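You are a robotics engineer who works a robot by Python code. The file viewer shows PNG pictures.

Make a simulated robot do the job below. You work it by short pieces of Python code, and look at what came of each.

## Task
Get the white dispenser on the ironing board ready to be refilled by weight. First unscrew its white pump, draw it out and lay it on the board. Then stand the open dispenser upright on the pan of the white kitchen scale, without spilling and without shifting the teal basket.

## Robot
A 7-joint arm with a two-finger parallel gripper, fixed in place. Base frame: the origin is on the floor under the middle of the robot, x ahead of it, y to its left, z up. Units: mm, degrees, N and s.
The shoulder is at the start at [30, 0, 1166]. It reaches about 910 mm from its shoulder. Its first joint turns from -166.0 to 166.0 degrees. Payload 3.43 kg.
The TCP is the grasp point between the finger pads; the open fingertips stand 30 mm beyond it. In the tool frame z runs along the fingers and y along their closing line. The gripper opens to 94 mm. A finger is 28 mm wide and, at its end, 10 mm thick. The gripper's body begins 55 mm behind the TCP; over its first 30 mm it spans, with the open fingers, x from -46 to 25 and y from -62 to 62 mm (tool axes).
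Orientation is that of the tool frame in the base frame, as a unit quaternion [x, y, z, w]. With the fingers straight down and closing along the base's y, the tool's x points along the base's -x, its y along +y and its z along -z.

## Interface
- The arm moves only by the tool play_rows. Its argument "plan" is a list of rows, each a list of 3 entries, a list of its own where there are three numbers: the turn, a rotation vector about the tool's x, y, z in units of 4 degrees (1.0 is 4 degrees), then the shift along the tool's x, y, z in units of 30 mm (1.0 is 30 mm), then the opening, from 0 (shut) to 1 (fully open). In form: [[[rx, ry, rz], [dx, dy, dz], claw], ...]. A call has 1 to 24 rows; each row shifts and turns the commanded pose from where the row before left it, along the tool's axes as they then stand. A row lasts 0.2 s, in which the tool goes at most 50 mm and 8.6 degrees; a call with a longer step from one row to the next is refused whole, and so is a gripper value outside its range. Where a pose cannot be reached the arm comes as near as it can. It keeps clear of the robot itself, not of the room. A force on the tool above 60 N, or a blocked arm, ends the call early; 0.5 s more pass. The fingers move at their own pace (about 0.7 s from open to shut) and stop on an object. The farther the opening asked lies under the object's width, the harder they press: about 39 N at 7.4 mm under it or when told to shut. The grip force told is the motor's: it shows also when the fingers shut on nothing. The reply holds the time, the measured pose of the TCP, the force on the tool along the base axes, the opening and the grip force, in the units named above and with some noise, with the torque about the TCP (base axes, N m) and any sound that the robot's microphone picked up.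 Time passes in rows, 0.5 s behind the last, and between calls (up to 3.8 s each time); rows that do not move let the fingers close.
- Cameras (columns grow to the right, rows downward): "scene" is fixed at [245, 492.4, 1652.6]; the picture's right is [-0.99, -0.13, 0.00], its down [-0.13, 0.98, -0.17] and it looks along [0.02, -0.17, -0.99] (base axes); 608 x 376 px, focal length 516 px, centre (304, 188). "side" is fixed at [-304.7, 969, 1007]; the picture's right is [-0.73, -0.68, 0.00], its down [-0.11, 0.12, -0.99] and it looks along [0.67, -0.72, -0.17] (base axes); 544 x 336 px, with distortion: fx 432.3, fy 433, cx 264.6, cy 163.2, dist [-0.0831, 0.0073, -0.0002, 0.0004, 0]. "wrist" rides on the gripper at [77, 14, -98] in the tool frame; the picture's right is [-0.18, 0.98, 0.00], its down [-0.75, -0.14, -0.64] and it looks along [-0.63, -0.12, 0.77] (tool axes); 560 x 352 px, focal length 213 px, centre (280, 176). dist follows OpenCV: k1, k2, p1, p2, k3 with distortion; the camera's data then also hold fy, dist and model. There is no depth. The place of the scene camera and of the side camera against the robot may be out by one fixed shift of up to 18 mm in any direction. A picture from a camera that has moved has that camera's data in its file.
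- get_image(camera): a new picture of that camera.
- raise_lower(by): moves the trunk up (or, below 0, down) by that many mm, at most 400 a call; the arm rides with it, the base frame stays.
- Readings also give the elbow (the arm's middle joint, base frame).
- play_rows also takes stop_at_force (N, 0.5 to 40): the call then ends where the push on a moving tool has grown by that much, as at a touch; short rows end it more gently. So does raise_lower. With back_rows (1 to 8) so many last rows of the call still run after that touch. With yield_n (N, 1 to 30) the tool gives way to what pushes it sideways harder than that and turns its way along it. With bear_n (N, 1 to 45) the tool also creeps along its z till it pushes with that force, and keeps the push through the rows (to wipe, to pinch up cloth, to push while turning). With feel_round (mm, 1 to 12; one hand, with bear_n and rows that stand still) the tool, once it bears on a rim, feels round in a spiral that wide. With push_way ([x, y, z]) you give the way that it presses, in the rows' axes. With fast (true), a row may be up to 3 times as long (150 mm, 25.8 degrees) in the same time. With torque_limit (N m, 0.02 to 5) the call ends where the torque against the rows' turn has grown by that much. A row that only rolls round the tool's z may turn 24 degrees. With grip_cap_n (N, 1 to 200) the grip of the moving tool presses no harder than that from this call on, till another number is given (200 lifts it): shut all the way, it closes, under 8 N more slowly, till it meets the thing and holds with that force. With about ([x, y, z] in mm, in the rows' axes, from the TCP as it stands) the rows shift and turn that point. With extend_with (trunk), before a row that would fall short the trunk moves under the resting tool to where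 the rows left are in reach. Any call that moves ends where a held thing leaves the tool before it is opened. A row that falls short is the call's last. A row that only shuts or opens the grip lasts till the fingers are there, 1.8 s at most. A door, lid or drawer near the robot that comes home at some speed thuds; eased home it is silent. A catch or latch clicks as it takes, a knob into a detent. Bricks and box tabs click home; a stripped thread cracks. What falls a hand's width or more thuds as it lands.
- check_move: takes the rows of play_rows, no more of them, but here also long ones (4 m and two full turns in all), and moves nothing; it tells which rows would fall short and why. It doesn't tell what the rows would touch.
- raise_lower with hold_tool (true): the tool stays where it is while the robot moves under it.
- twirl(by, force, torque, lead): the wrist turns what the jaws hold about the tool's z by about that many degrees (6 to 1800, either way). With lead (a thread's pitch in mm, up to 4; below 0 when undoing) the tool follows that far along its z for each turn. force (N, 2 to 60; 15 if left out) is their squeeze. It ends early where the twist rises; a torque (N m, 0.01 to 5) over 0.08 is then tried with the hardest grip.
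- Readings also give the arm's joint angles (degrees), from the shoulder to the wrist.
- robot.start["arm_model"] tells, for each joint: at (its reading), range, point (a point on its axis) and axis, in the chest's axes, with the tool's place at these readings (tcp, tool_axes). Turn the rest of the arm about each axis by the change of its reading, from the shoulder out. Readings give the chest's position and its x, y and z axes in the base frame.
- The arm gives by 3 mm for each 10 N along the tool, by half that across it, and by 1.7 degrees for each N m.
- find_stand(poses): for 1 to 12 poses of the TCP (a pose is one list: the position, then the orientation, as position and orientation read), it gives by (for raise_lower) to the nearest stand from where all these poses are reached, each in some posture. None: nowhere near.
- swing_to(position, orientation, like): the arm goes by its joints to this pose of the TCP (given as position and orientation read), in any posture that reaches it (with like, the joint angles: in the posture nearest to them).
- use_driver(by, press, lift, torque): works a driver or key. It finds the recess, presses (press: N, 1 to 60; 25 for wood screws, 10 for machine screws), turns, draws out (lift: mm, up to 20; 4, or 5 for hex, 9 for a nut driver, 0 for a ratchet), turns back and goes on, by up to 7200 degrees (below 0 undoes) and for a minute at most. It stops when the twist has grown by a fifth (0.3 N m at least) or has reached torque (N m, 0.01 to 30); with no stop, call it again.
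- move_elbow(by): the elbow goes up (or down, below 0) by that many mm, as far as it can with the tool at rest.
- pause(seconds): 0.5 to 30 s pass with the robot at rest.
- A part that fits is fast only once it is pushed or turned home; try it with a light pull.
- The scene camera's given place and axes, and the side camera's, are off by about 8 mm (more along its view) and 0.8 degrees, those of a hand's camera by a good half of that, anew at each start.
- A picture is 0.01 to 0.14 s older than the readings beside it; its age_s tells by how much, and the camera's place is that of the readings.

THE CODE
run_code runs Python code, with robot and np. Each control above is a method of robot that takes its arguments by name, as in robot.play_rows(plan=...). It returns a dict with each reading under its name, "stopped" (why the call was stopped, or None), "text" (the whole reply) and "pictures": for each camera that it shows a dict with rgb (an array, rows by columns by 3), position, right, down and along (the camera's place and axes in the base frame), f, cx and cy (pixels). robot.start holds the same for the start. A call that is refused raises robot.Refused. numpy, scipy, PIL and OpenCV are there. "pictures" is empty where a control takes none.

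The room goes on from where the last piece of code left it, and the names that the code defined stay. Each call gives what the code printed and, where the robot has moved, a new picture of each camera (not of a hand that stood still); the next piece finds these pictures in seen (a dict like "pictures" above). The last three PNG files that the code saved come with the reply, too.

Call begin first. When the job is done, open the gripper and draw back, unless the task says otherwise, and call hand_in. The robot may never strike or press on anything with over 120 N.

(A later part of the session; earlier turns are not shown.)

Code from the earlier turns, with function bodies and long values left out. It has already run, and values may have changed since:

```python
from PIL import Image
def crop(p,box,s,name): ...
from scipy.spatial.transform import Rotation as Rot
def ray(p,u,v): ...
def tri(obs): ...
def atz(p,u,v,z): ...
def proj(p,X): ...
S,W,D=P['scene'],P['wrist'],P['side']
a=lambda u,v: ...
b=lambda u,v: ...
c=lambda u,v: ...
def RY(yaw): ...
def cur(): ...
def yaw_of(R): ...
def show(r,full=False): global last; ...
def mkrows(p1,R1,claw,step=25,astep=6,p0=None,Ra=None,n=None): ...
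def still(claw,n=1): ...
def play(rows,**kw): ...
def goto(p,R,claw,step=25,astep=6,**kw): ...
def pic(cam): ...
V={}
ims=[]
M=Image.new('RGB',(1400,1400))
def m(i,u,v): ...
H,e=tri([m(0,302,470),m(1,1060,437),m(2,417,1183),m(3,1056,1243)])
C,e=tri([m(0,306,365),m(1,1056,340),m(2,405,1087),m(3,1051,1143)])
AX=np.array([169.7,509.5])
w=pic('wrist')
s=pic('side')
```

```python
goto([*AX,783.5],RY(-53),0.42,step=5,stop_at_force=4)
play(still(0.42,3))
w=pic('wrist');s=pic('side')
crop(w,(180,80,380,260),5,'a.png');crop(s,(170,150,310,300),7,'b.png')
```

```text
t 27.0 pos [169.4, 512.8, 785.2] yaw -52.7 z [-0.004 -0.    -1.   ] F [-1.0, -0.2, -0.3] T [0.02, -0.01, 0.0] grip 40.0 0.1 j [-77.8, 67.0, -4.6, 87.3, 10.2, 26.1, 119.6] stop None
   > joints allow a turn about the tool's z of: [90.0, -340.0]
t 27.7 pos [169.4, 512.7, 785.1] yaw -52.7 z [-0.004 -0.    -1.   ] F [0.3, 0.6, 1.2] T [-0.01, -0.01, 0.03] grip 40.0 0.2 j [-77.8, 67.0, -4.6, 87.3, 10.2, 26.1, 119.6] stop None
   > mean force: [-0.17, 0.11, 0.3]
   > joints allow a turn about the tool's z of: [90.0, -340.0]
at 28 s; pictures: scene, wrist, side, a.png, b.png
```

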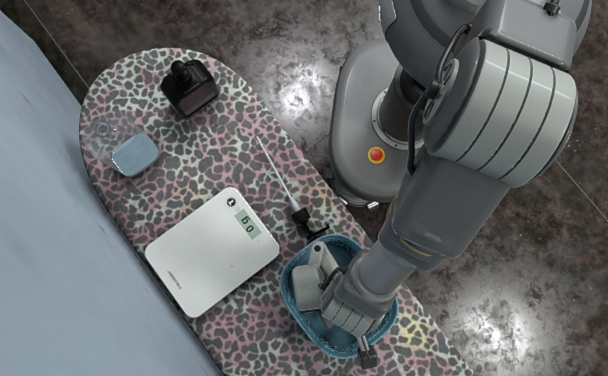

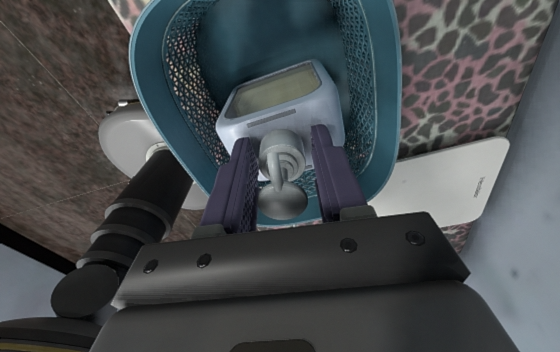

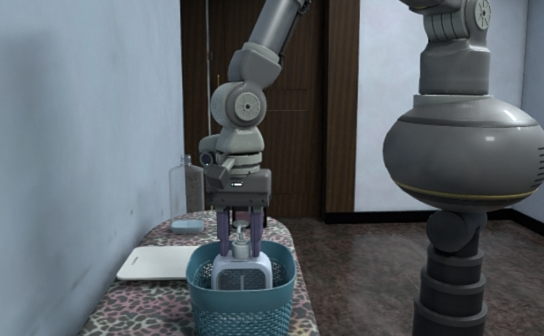

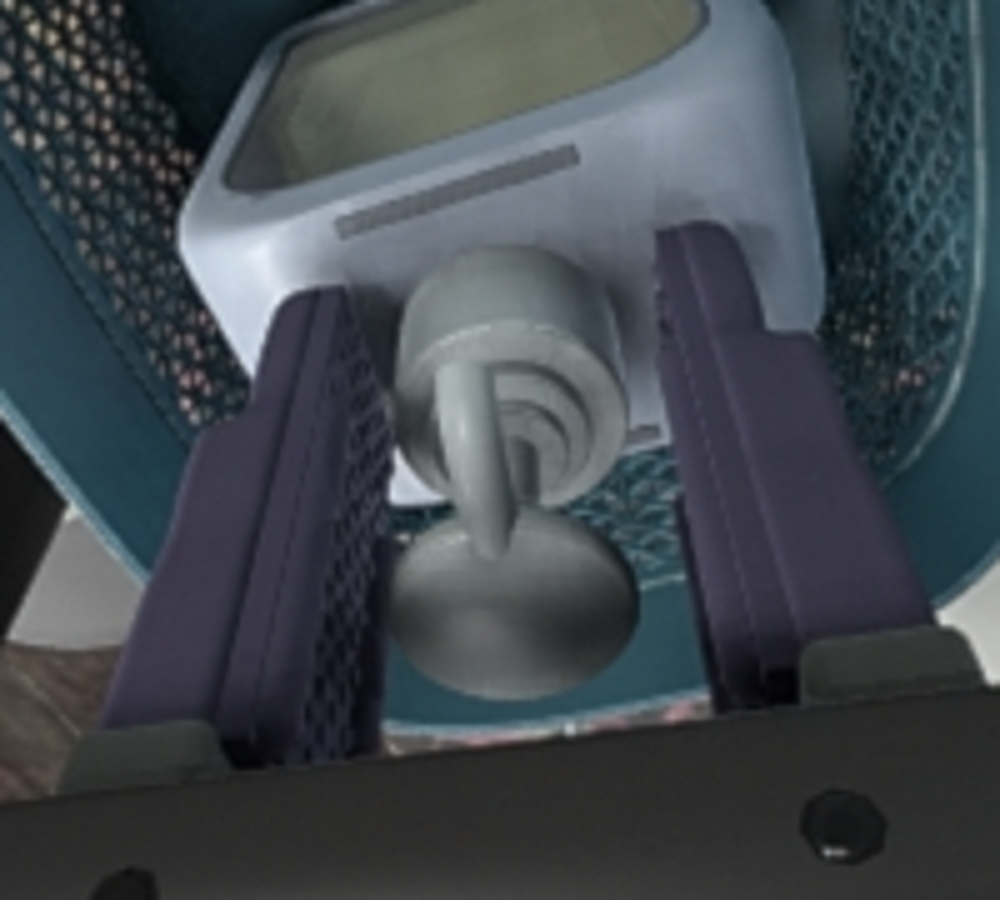

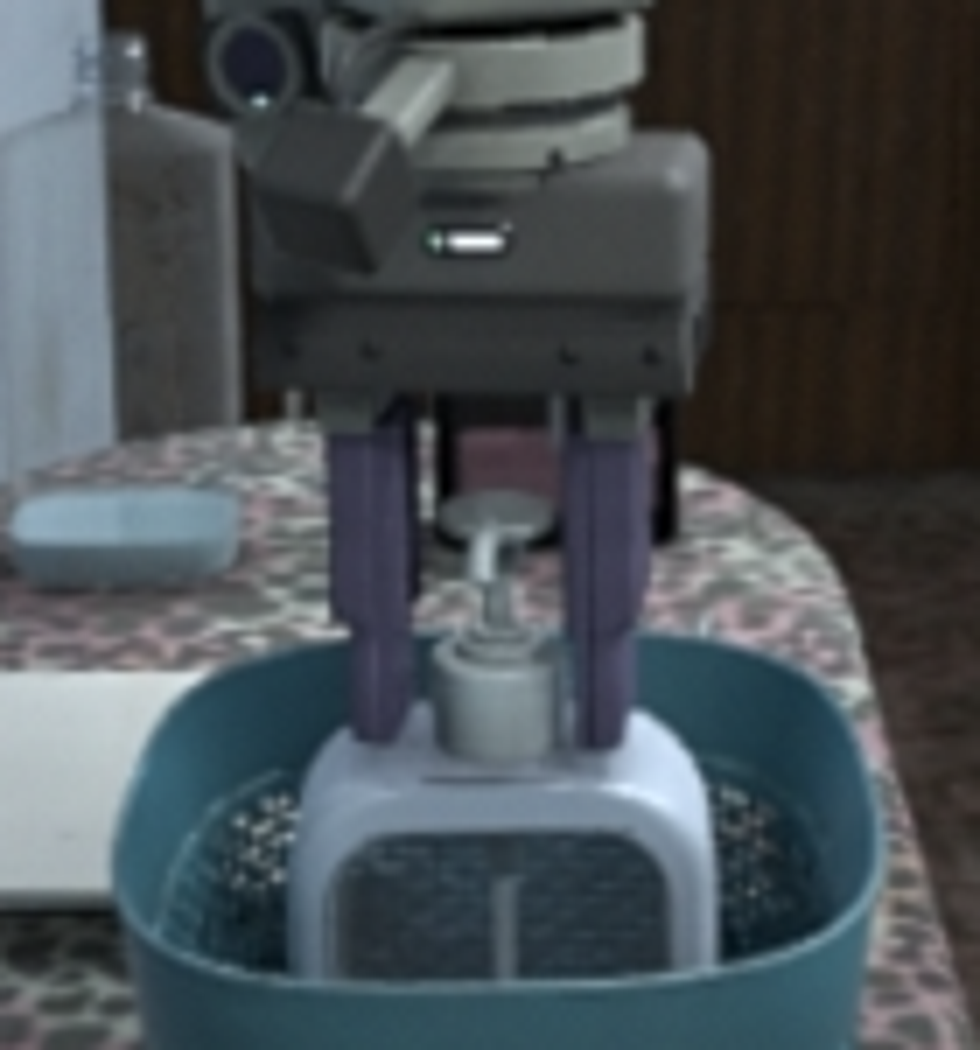

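```python
def settle(p,R,claw,tol=0.8,n=4,g=0.6,**kw):
    for i in range(n):
        p0,Ra=cur(); e=np.array(p,float)-p0; rv=(Ra.inv()*R).as_rotvec()
        if np.linalg.norm(e)<tol and np.degrees(np.linalg.norm(rv))<0.6: break
        play(mkrows(p0+g*e,Ra*Rot.from_rotvec(g*rv),claw,n=1)+still(claw,1),**kw)
settle([*AX,784],RY(-53),0.42)
play(still(0,8),grip_cap_n=30)
w=pic('wrist');s=pic('side')
crop(w,(180,80,380,260),5,'a.png');crop(s,(170,150,310,300),7,'b.png')
```

```text
t 28.6 pos [170.6, 511.0, 785.0] yaw -53.2 z [ 0.003  0.001 -1.   ] F [1.2, -0.3, -0.4] T [0.0, -0.01, -0.04] grip 40.0 0.0 j [-78.2, 67.0, -4.9, 87.7, 10.4, 25.6, 120.0] stop None
   > joints allow a turn about the tool's z of: [90.0, -340.0]
t 29.2 pos [170.0, 508.5, 783.8] yaw -53.2 z [ 0.001  0.002 -1.   ] F [0.1, 0.3, 0.7] T [0.0, -0.02, 0.01] grip 40.0 0.2 j [-78.1, 67.0, -4.9, 87.8, 10.4, 25.5, 119.9] stop None
   > joints allow a turn about the tool's z of: [90.0, -340.0]
t 29.7 pos [168.9, 508.0, 782.2] yaw -53.2 z [ 0.001  0.002 -1.   ] F [0.4, -0.1, -0.7] T [0.02, -0.01, 0.01] grip 40.0 0.1 j [-78.1, 67.0, -4.9, 87.8, 10.4, 25.5, 120.0] stop None
   > joints allow a turn about the tool's z of: [90.0, -340.0]
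t 30.4 pos [169.3, 510.9, 783.5] yaw -52.6 z [ 0.003  0.001 -1.   ] F [0.3, 0.2, 0.3] T [0.0, 0.02, -0.01] grip 40.0 0.0 j [-78.1, 66.9, -4.8, 87.6, 10.2, 25.8, 119.6] stop None
   > joints allow a turn about the tool's z of: [90.0, -340.0]
t 33.8 pos [169.6, 510.3, 783.1] yaw -52.6 z [ 0.003  0.001 -1.   ] F [-0.6, -0.9, -0.5] T [-0.01, 0.0, -0.02] grip 29.7 26.4 j [-78.0, 67.0, -4.8, 87.6, 10.2, 25.7, 119.6] stop None
   > mean force: [-0.14, -0.09, 0.1]
   > joints allow a turn about the tool's z of: [90.0, -350.0]
at 34 s; pictures: scene, wrist, side, a.png, b.png
```

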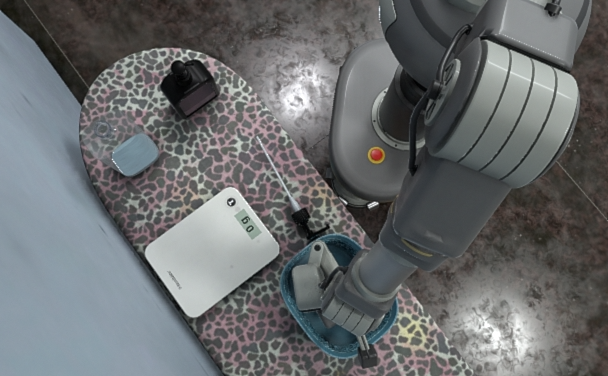

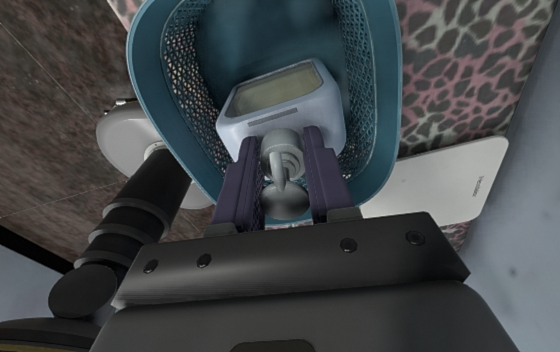

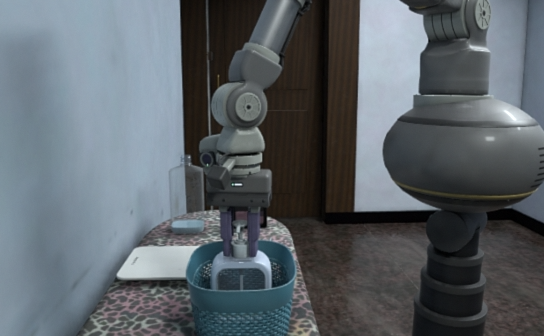

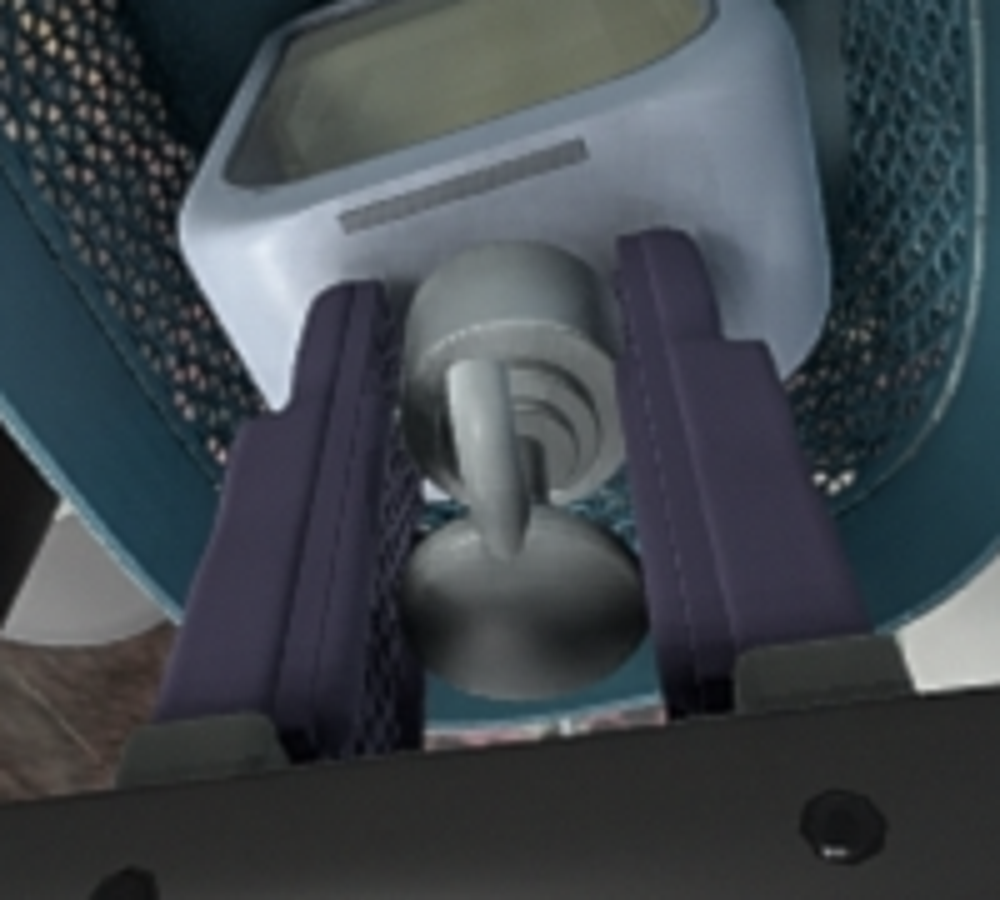

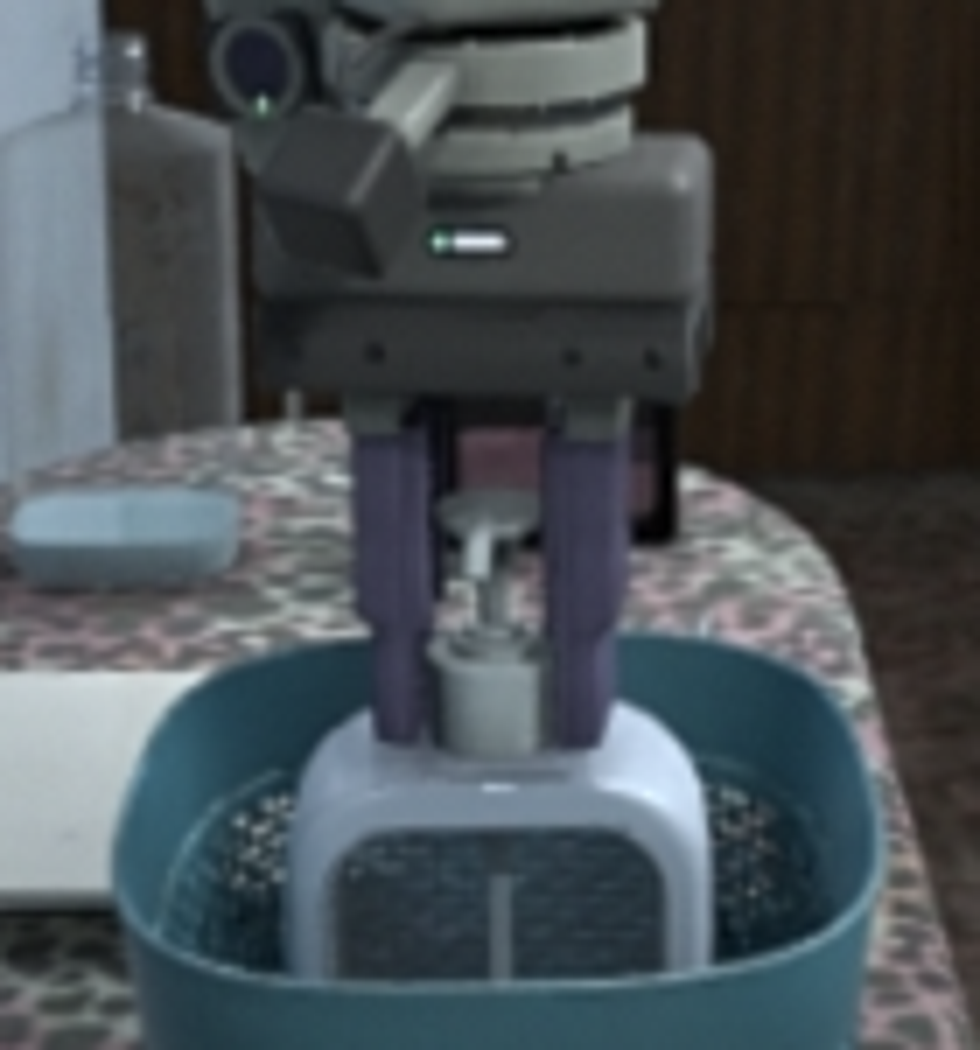

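```python
def roll(deg,n,claw=0,dz=0):
    # deg>0: anticlockwise from above ; dz>0 up
    return [[[0,0,-deg/n/4],[0,0,-dz/n/30],claw] for _ in range(n)]
play(roll(20,8)+still(0,3),torque_limit=0.6)
w=pic('wrist');s=pic('side')
crop(w,(140,20,420,260),4,'a.png');crop(s,(170,150,310,300),7,'b.png')
```

```text
t 36.2 pos [170.8, 509.4, 784.3] yaw -32.8 z [ 0.003 -0.005 -1.   ] F [0.2, -0.1, -1.1] T [-0.01, -0.01, -0.03] grip 29.7 26.7 j [-75.6, 66.8, -1.4, 87.6, 2.7, 25.8, 105.4] stop None
   > mean force: [-0.09, -0.17, -0.01]
   > joints allow a turn about the tool's z of: [110.0, -320.0]
at 36 s; pictures: scene, wrist, side, a.png, b.png
```

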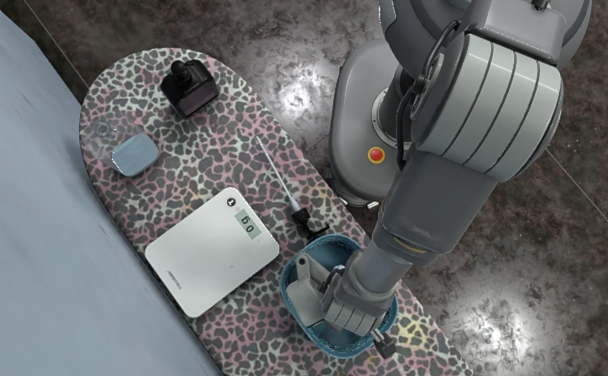

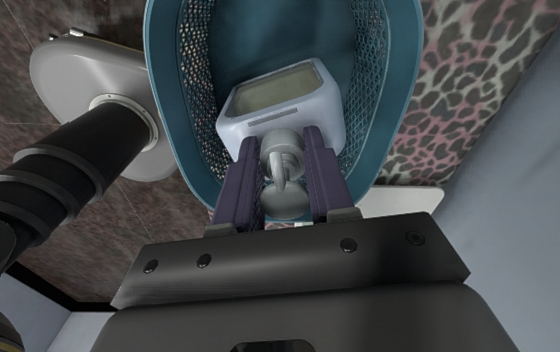

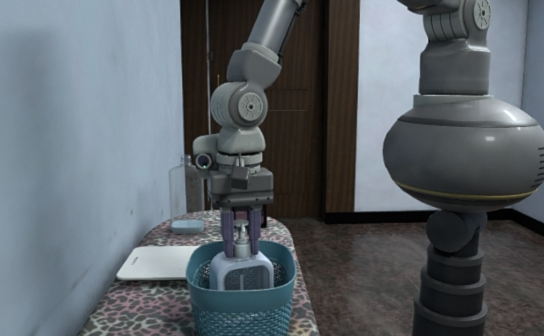

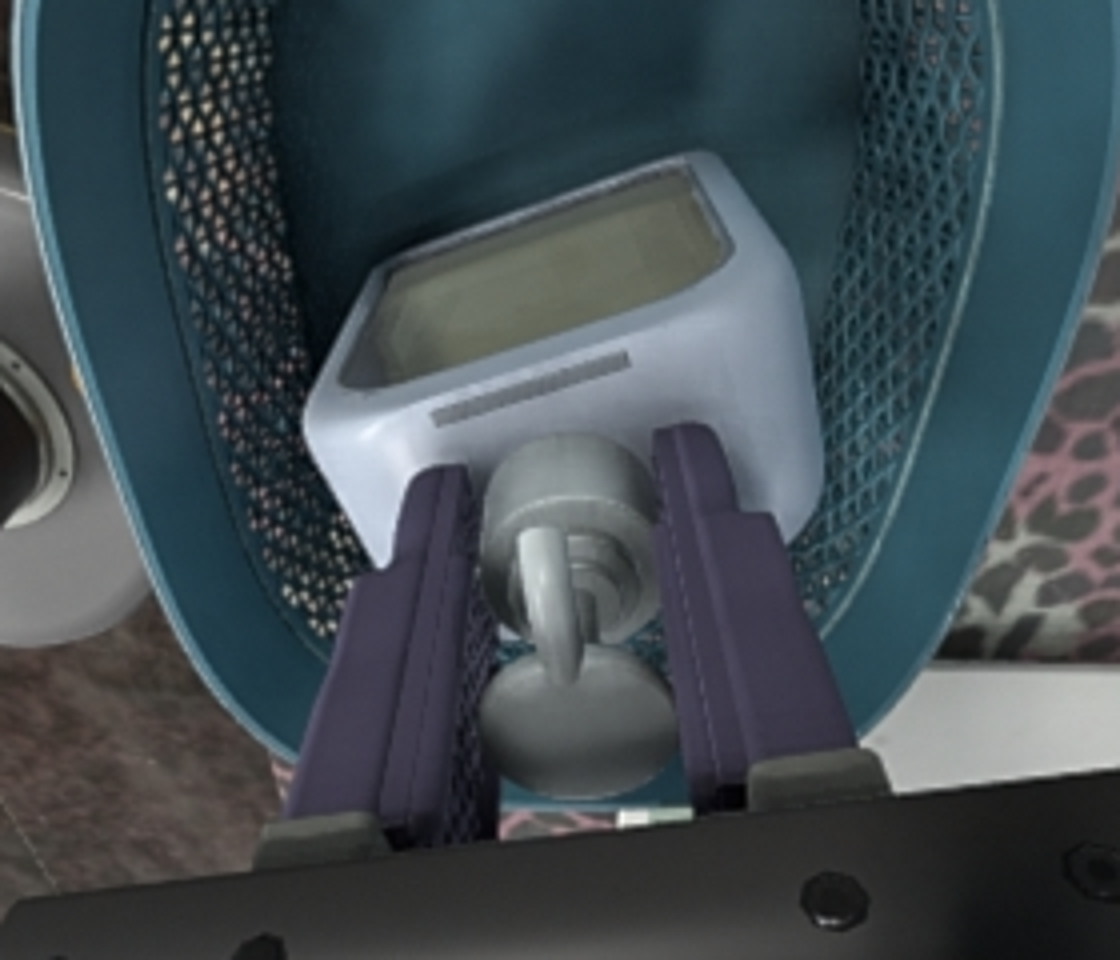

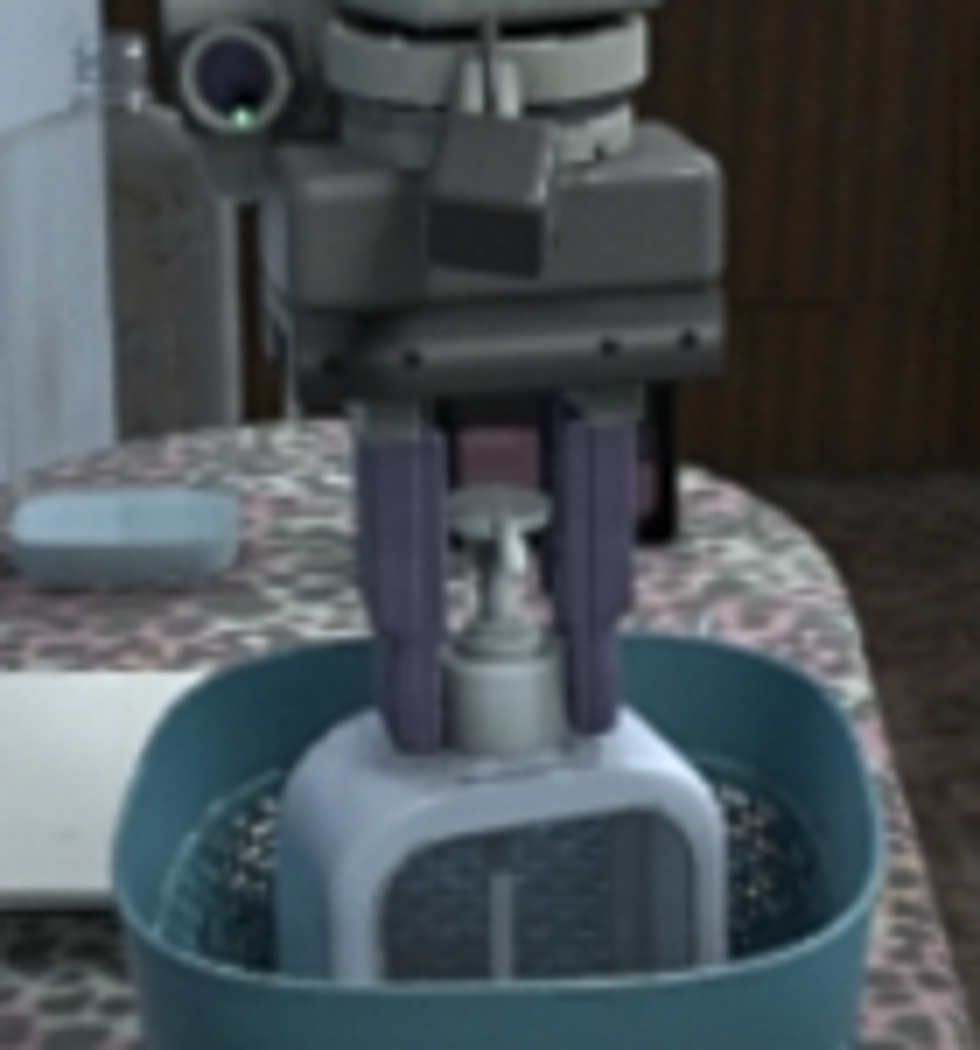

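```python
play(still(0,4),grip_cap_n=200)
play(still(0,8),bear_n=15)
play(roll(20,10)+still(0,2),bear_n=15,torque_limit=0.8)
w=pic('wrist');s=pic('side')
crop(w,(140,20,420,260),4,'a.png');crop(s,(170,150,310,300),7,'b.png')
```

```text
t 37.1 pos [171.0, 509.4, 784.2] yaw -32.7 z [ 0.     0.008 -1.   ] F [0.1, 0.3, 0.0] T [-0.01, -0.01, 0.03] grip 29.8 38.9 j [-75.4, 66.7, -1.2, 88.0, 2.8, 25.1, 105.2] stop None
   > mean force: [-0.05, -0.43, 0.14]
   > joints allow a turn about the tool's z of: [110.0, -320.0]
t 38.9 pos [171.1, 510.5, 782.8] yaw -32.7 z [ 0.002  0.006 -1.   ] F [-1.0, -1.2, 14.9] T [-0.16, 0.06, -0.01] grip 29.8 38.6 j [-75.4, 67.1, -1.2, 87.4, 2.9, 25.4, 105.1] stop None
   > mean force: [-0.32, -0.99, 12.8]
   > joints allow a turn about the tool's z of: [110.0, -320.0]
t 41.5 pos [169.9, 509.7, 782.5] yaw -13.2 z [-0.002  0.004 -1.   ] F [-0.8, -0.8, 15.5] T [-0.11, 0.05, -0.26] grip 29.8 38.4 j [-73.0, 67.1, 2.3, 87.4, -4.5, 25.5, 91.1] stop None
   > mean force: [-0.32, 0.11, 14.68]
   > joints allow a turn about the tool's z of: [130.0, -300.0]
at 42 s; pictures: scene, wrist, side, a.png, b.png
```

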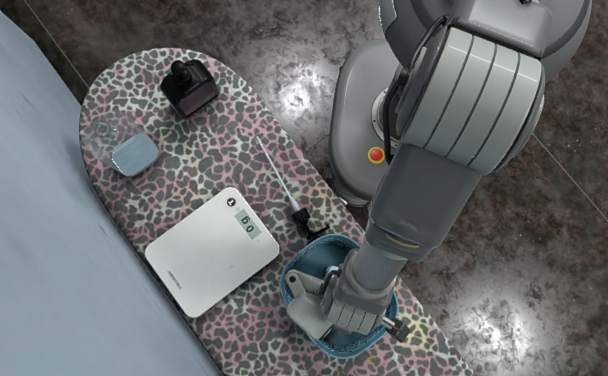

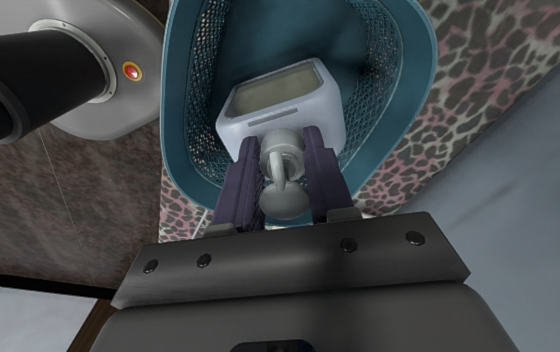

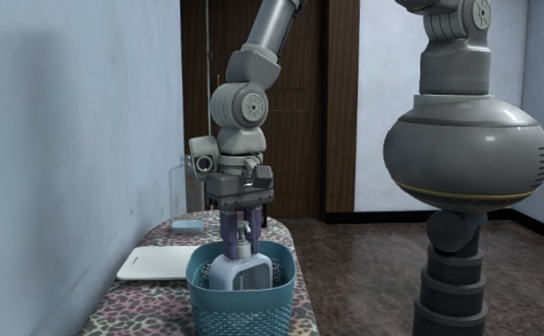

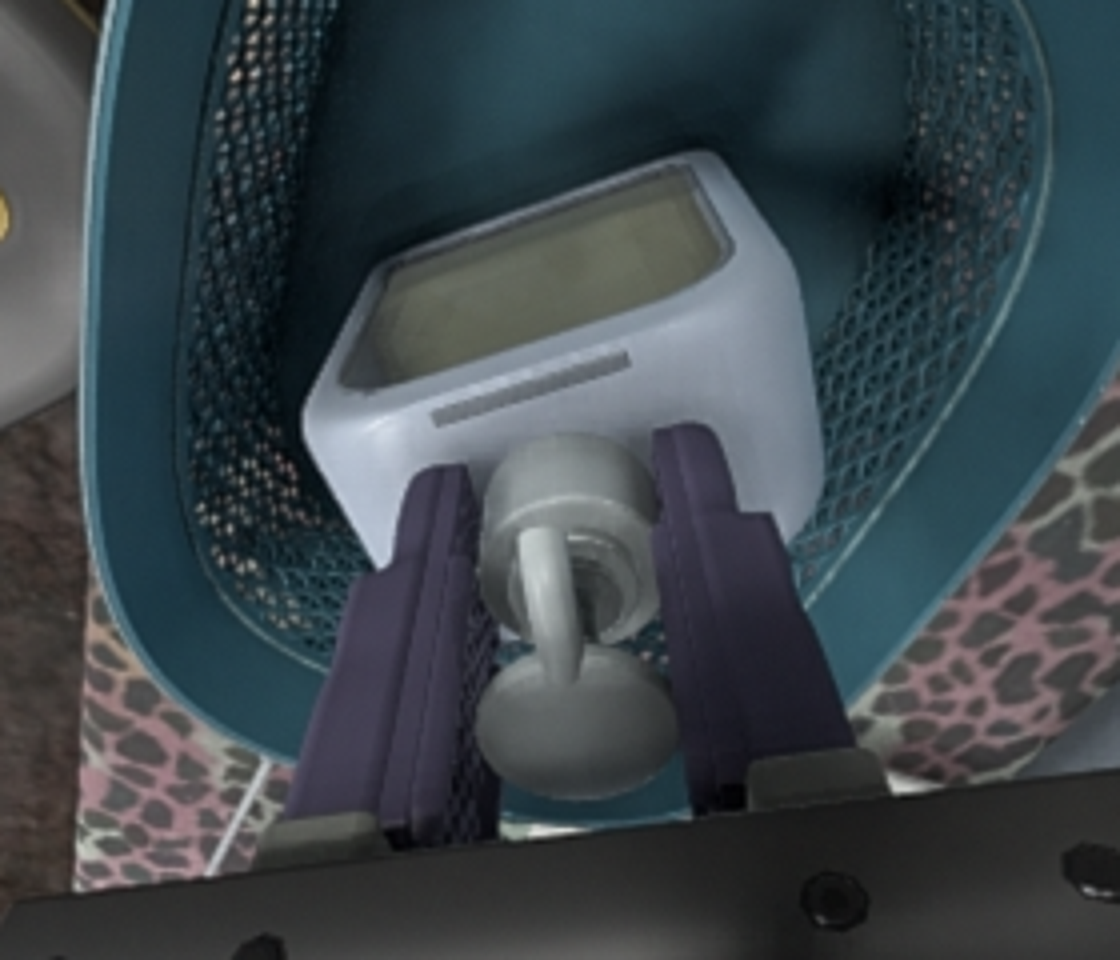

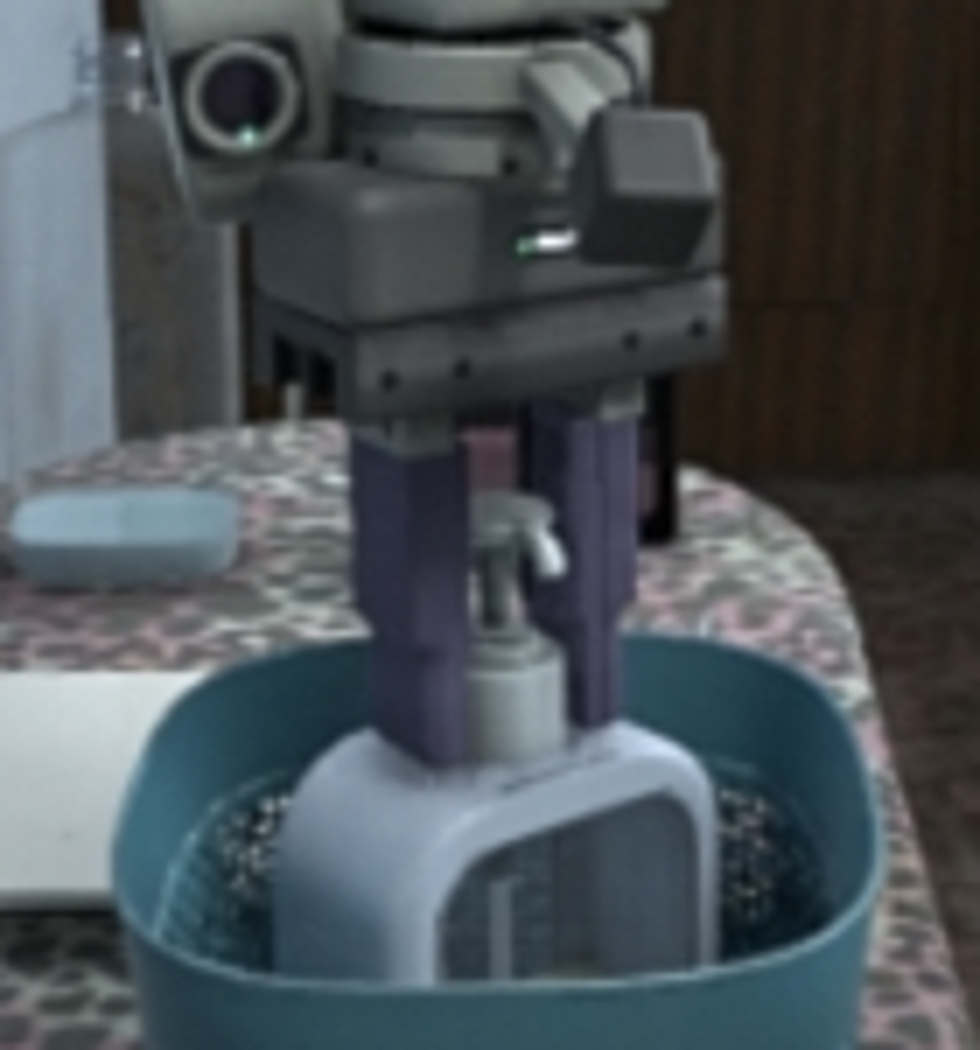

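```python
play(still(0,8),bear_n=27)
play(roll(15,10)+still(0,2),bear_n=27,torque_limit=0.9)
w=pic('wrist');s=pic('side')
crop(w,(140,20,420,260),4,'a.png');crop(s,(170,150,310,336),6,'b.png')
```

```text
t 43.4 pos [170.1, 510.0, 782.3] yaw -13.0 z [-0.002  0.004 -1.   ] F [-0.4, -1.2, 28.2] T [-0.21, 0.09, -0.07] grip 29.8 38.4 j [-72.9, 67.3, 2.4, 87.0, -4.6, 25.8, 90.8] stop None
   > mean force: [-0.53, -1.33, 24.68]
   > joints allow a turn about the tool's z of: [130.0, -300.0]
t 45.9 pos [170.4, 511.4, 783.6] yaw 1.7 z [-0.004  0.006 -1.   ] F [-0.7, 0.2, 25.0] T [-0.24, 0.05, -0.29] grip 29.8 38.2 j [-71.1, 67.3, 5.0, 87.0, -10.1, 25.9, 80.3] stop None
   > mean force: [0.25, -1.57, 27.27]
   > joints allow a turn about the tool's z of: [140.0, -290.0]
at 46 s; pictures: scene, wrist, side, a.png, b.png
```

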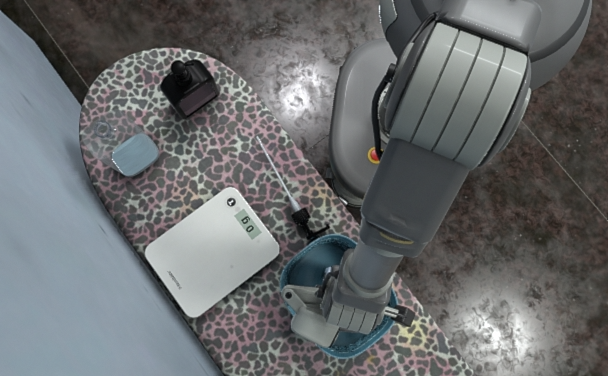

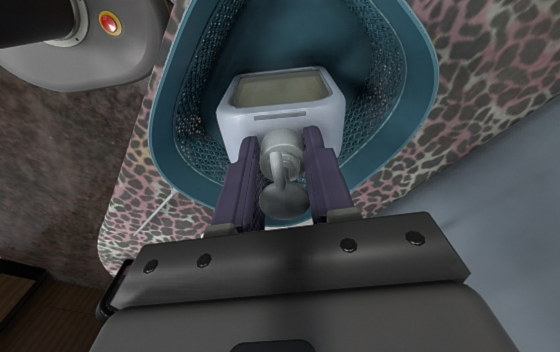

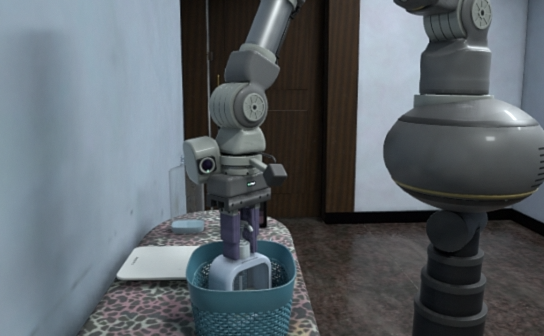

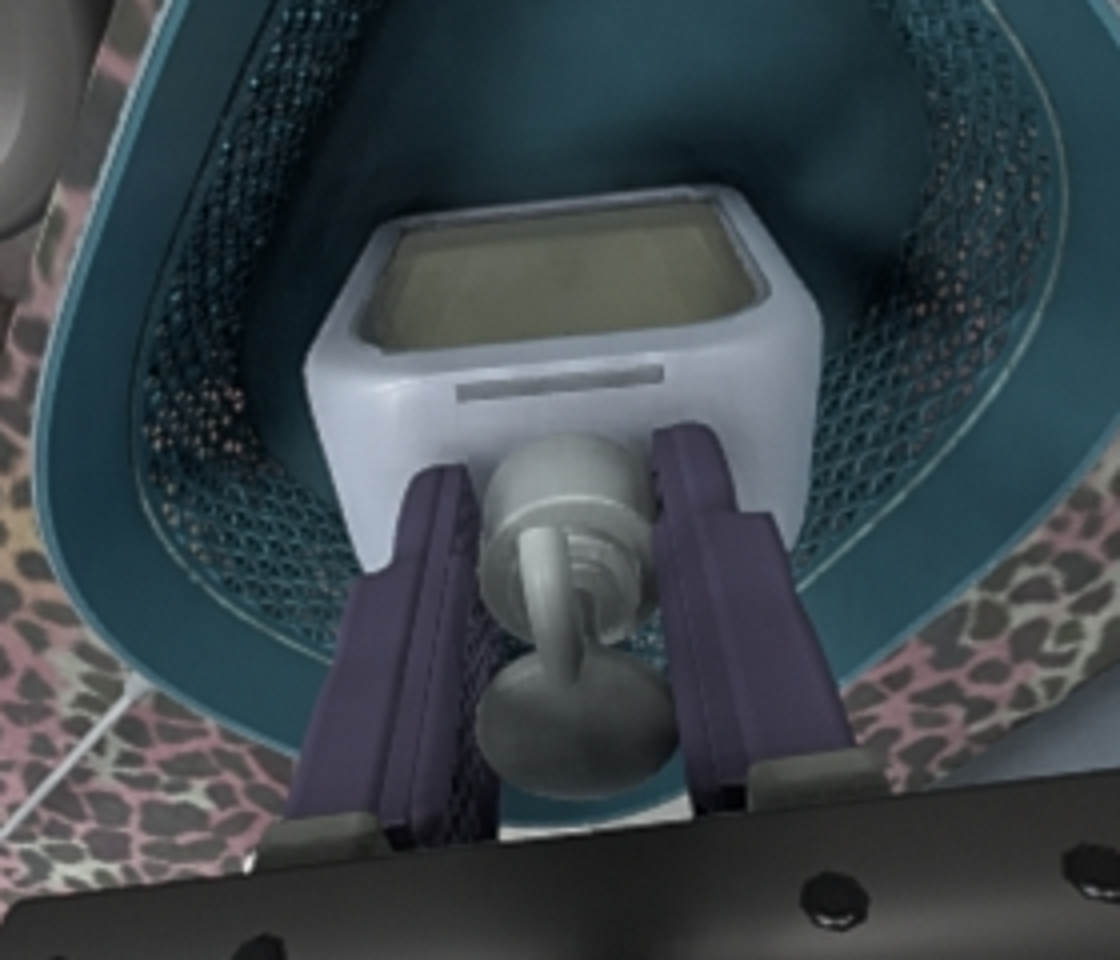

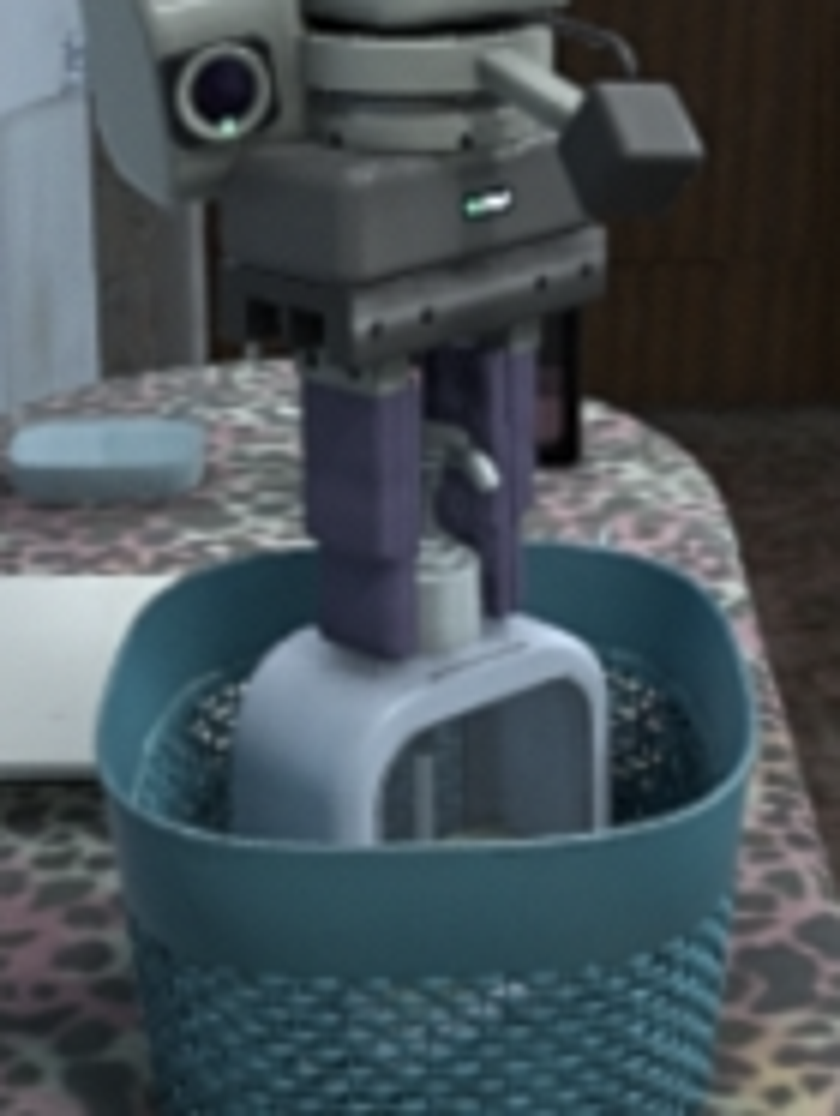

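```python
for i in range(3):
    play(roll(15,6)+still(0,1),bear_n=25,torque_limit=0.6)
w=pic('wrist');s=pic('side')
crop(w,(140,20,420,260),4,'a.png');crop(s,(170,150,310,336),6,'b.png')
```

```text
t 47.6 pos [170.3, 511.3, 783.7] yaw 17.1 z [-0.001  0.006 -1.   ] F [0.3, 0.1, 26.0] T [-0.2, 0.03, -0.08] grip 29.8 37.8 j [-69.2, 67.5, 7.7, 87.2, -15.8, 26.2, 69.4] stop None
   > joints allow a turn about the tool's z of: [160.0, -270.0]
t 49.3 pos [170.4, 511.3, 783.8] yaw 32.3 z [-0.003  0.003 -1.   ] F [-0.1, -0.4, 27.3] T [-0.22, 0.09, -0.04] grip 29.8 37.8 j [-67.2, 67.8, 10.5, 87.1, -21.4, 26.9, 58.3] stop None
   > joints allow a turn about the tool's z of: [170.0, -260.0]
t 51.2 pos [170.5, 511.2, 784.0] yaw 47.0 z [-0.004  0.005 -1.   ] F [0.5, -0.1, 23.7] T [-0.18, 0.05, -0.08] grip 29.8 38.6 j [-65.3, 68.1, 13.3, 87.2, -26.7, 27.7, 47.2] stop None
   > joints allow a turn about the tool's z of: [190.0, -240.0]
at 51 s; pictures: scene, wrist, side, a.png, b.png
```

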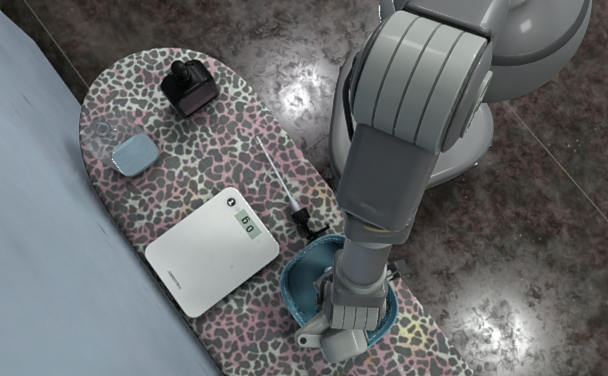

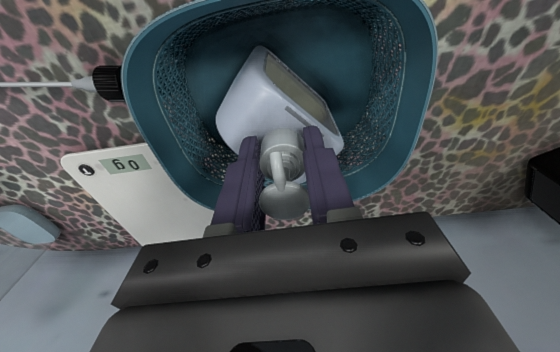

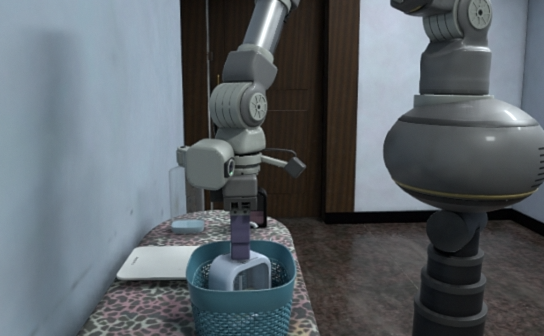

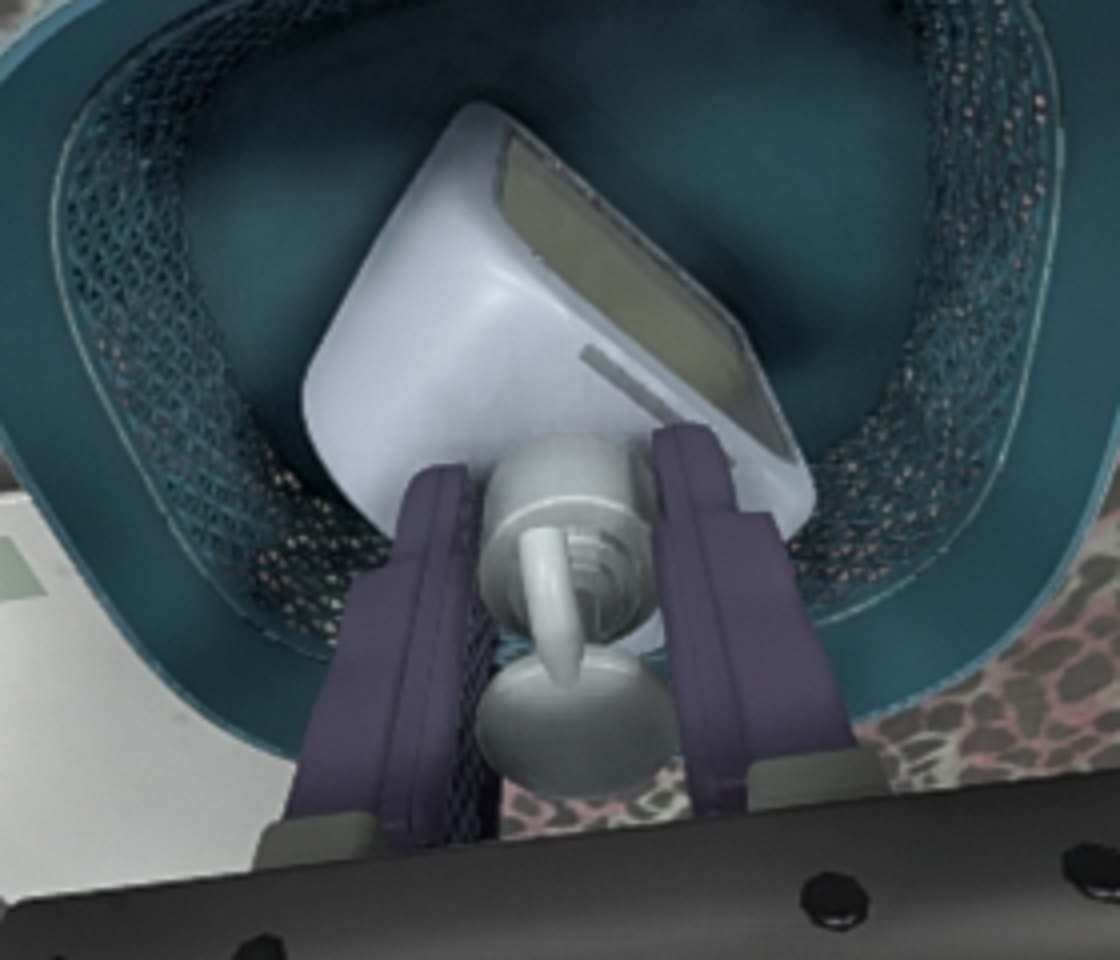

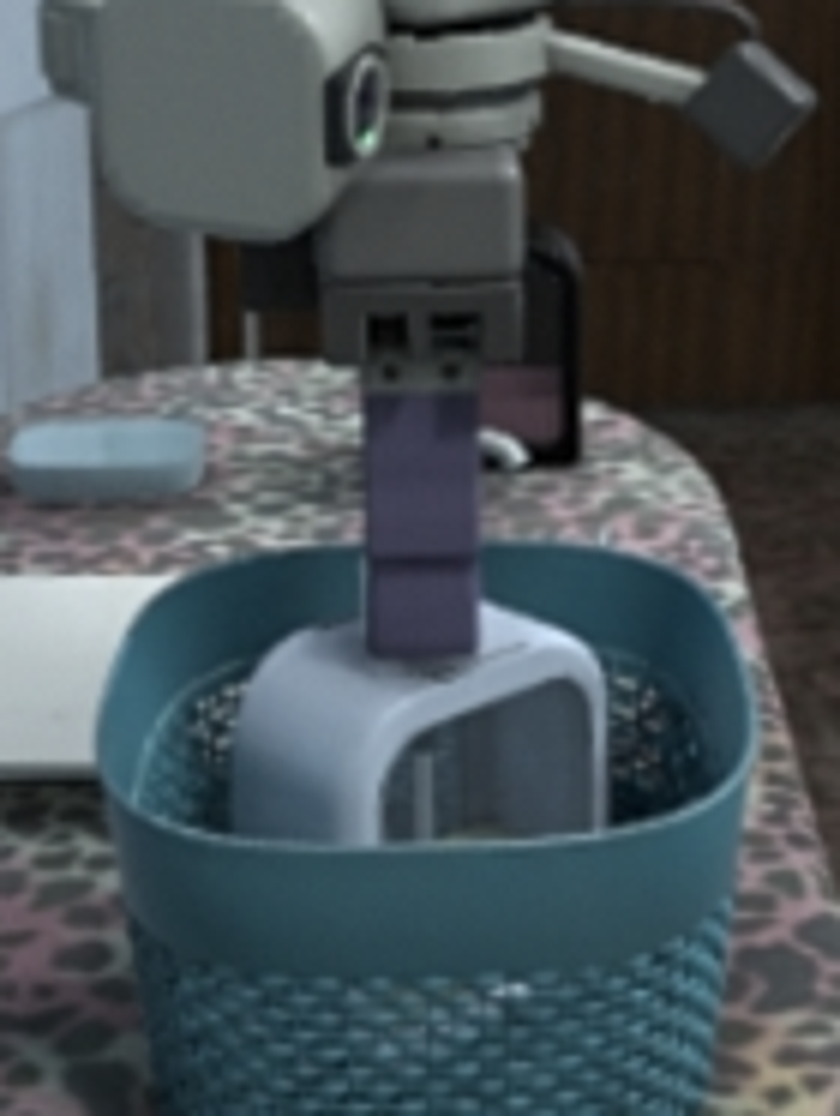

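```python
play(still(0,8),bear_n=8)
for i in range(3):
    r=play(roll(60,12)+still(0,2),bear_n=8,torque_limit=0.4)
    if r['stopped']: break
w=pic('wrist');s=pic('side')
crop(w,(140,20,420,260),4,'a.png');crop(s,(170,150,310,336),6,'b.png')
```

```text
t 53.0 pos [170.4, 511.2, 784.1] yaw 47.3 z [-0.002  0.005 -1.   ] F [0.3, 0.9, 6.6] T [-0.03, 0.0, -0.04] grip 29.8 38.6 j [-65.4, 67.9, 13.2, 87.5, -26.7, 27.5, 47.2] stop None
   > mean force: [0.18, 0.33, 11.34]
   > joints allow a turn about the tool's z of: [190.0, -240.0]
t 56.0 pos [169.5, 510.0, 783.3] yaw -253.0 z [-0.003  0.002 -1.   ] F [0.8, 1.2, 9.5] T [-0.09, 0.07, -0.08] grip 29.8 38.4 j [-57.8, 70.2, 24.3, 87.4, -45.6, 32.4, 0.1] stop None
   > mean force: [0.3, 1.0, 9.01]
   > joints allow a turn about the tool's z of: [250.0, -180.0]
t 59.0 pos [169.7, 510.4, 783.8] yaw -192.6 z [ 0. -0. -1.] F [0.9, 1.2, 8.1] T [-0.08, 0.06, -0.07] grip 29.8 38.5 j [-51.3, 73.7, 34.3, 87.3, -59.4, 38.8, -52.3] stop None
   > mean force: [0.46, 0.78, 8.77]
   > joints allow a turn about the tool's z of: [310.0, -120.0]
t 62.2 pos [169.3, 510.1, 785.3] yaw -132.7 z [-0.002 -0.001 -1.   ] F [-1.3, 2.2, 9.9] T [-0.12, 0.06, -0.04] grip 29.8 38.4 j [-46.8, 77.1, 41.8, 87.3, -68.3, 44.4, -108.2] stop None
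   > mean force: [-0.65, 1.8, 8.69]
   > joints allow a turn about the tool's z of: [360.0, -60.0]
at 62 s; pictures: scene, wrist, side, a.png, b.png
```

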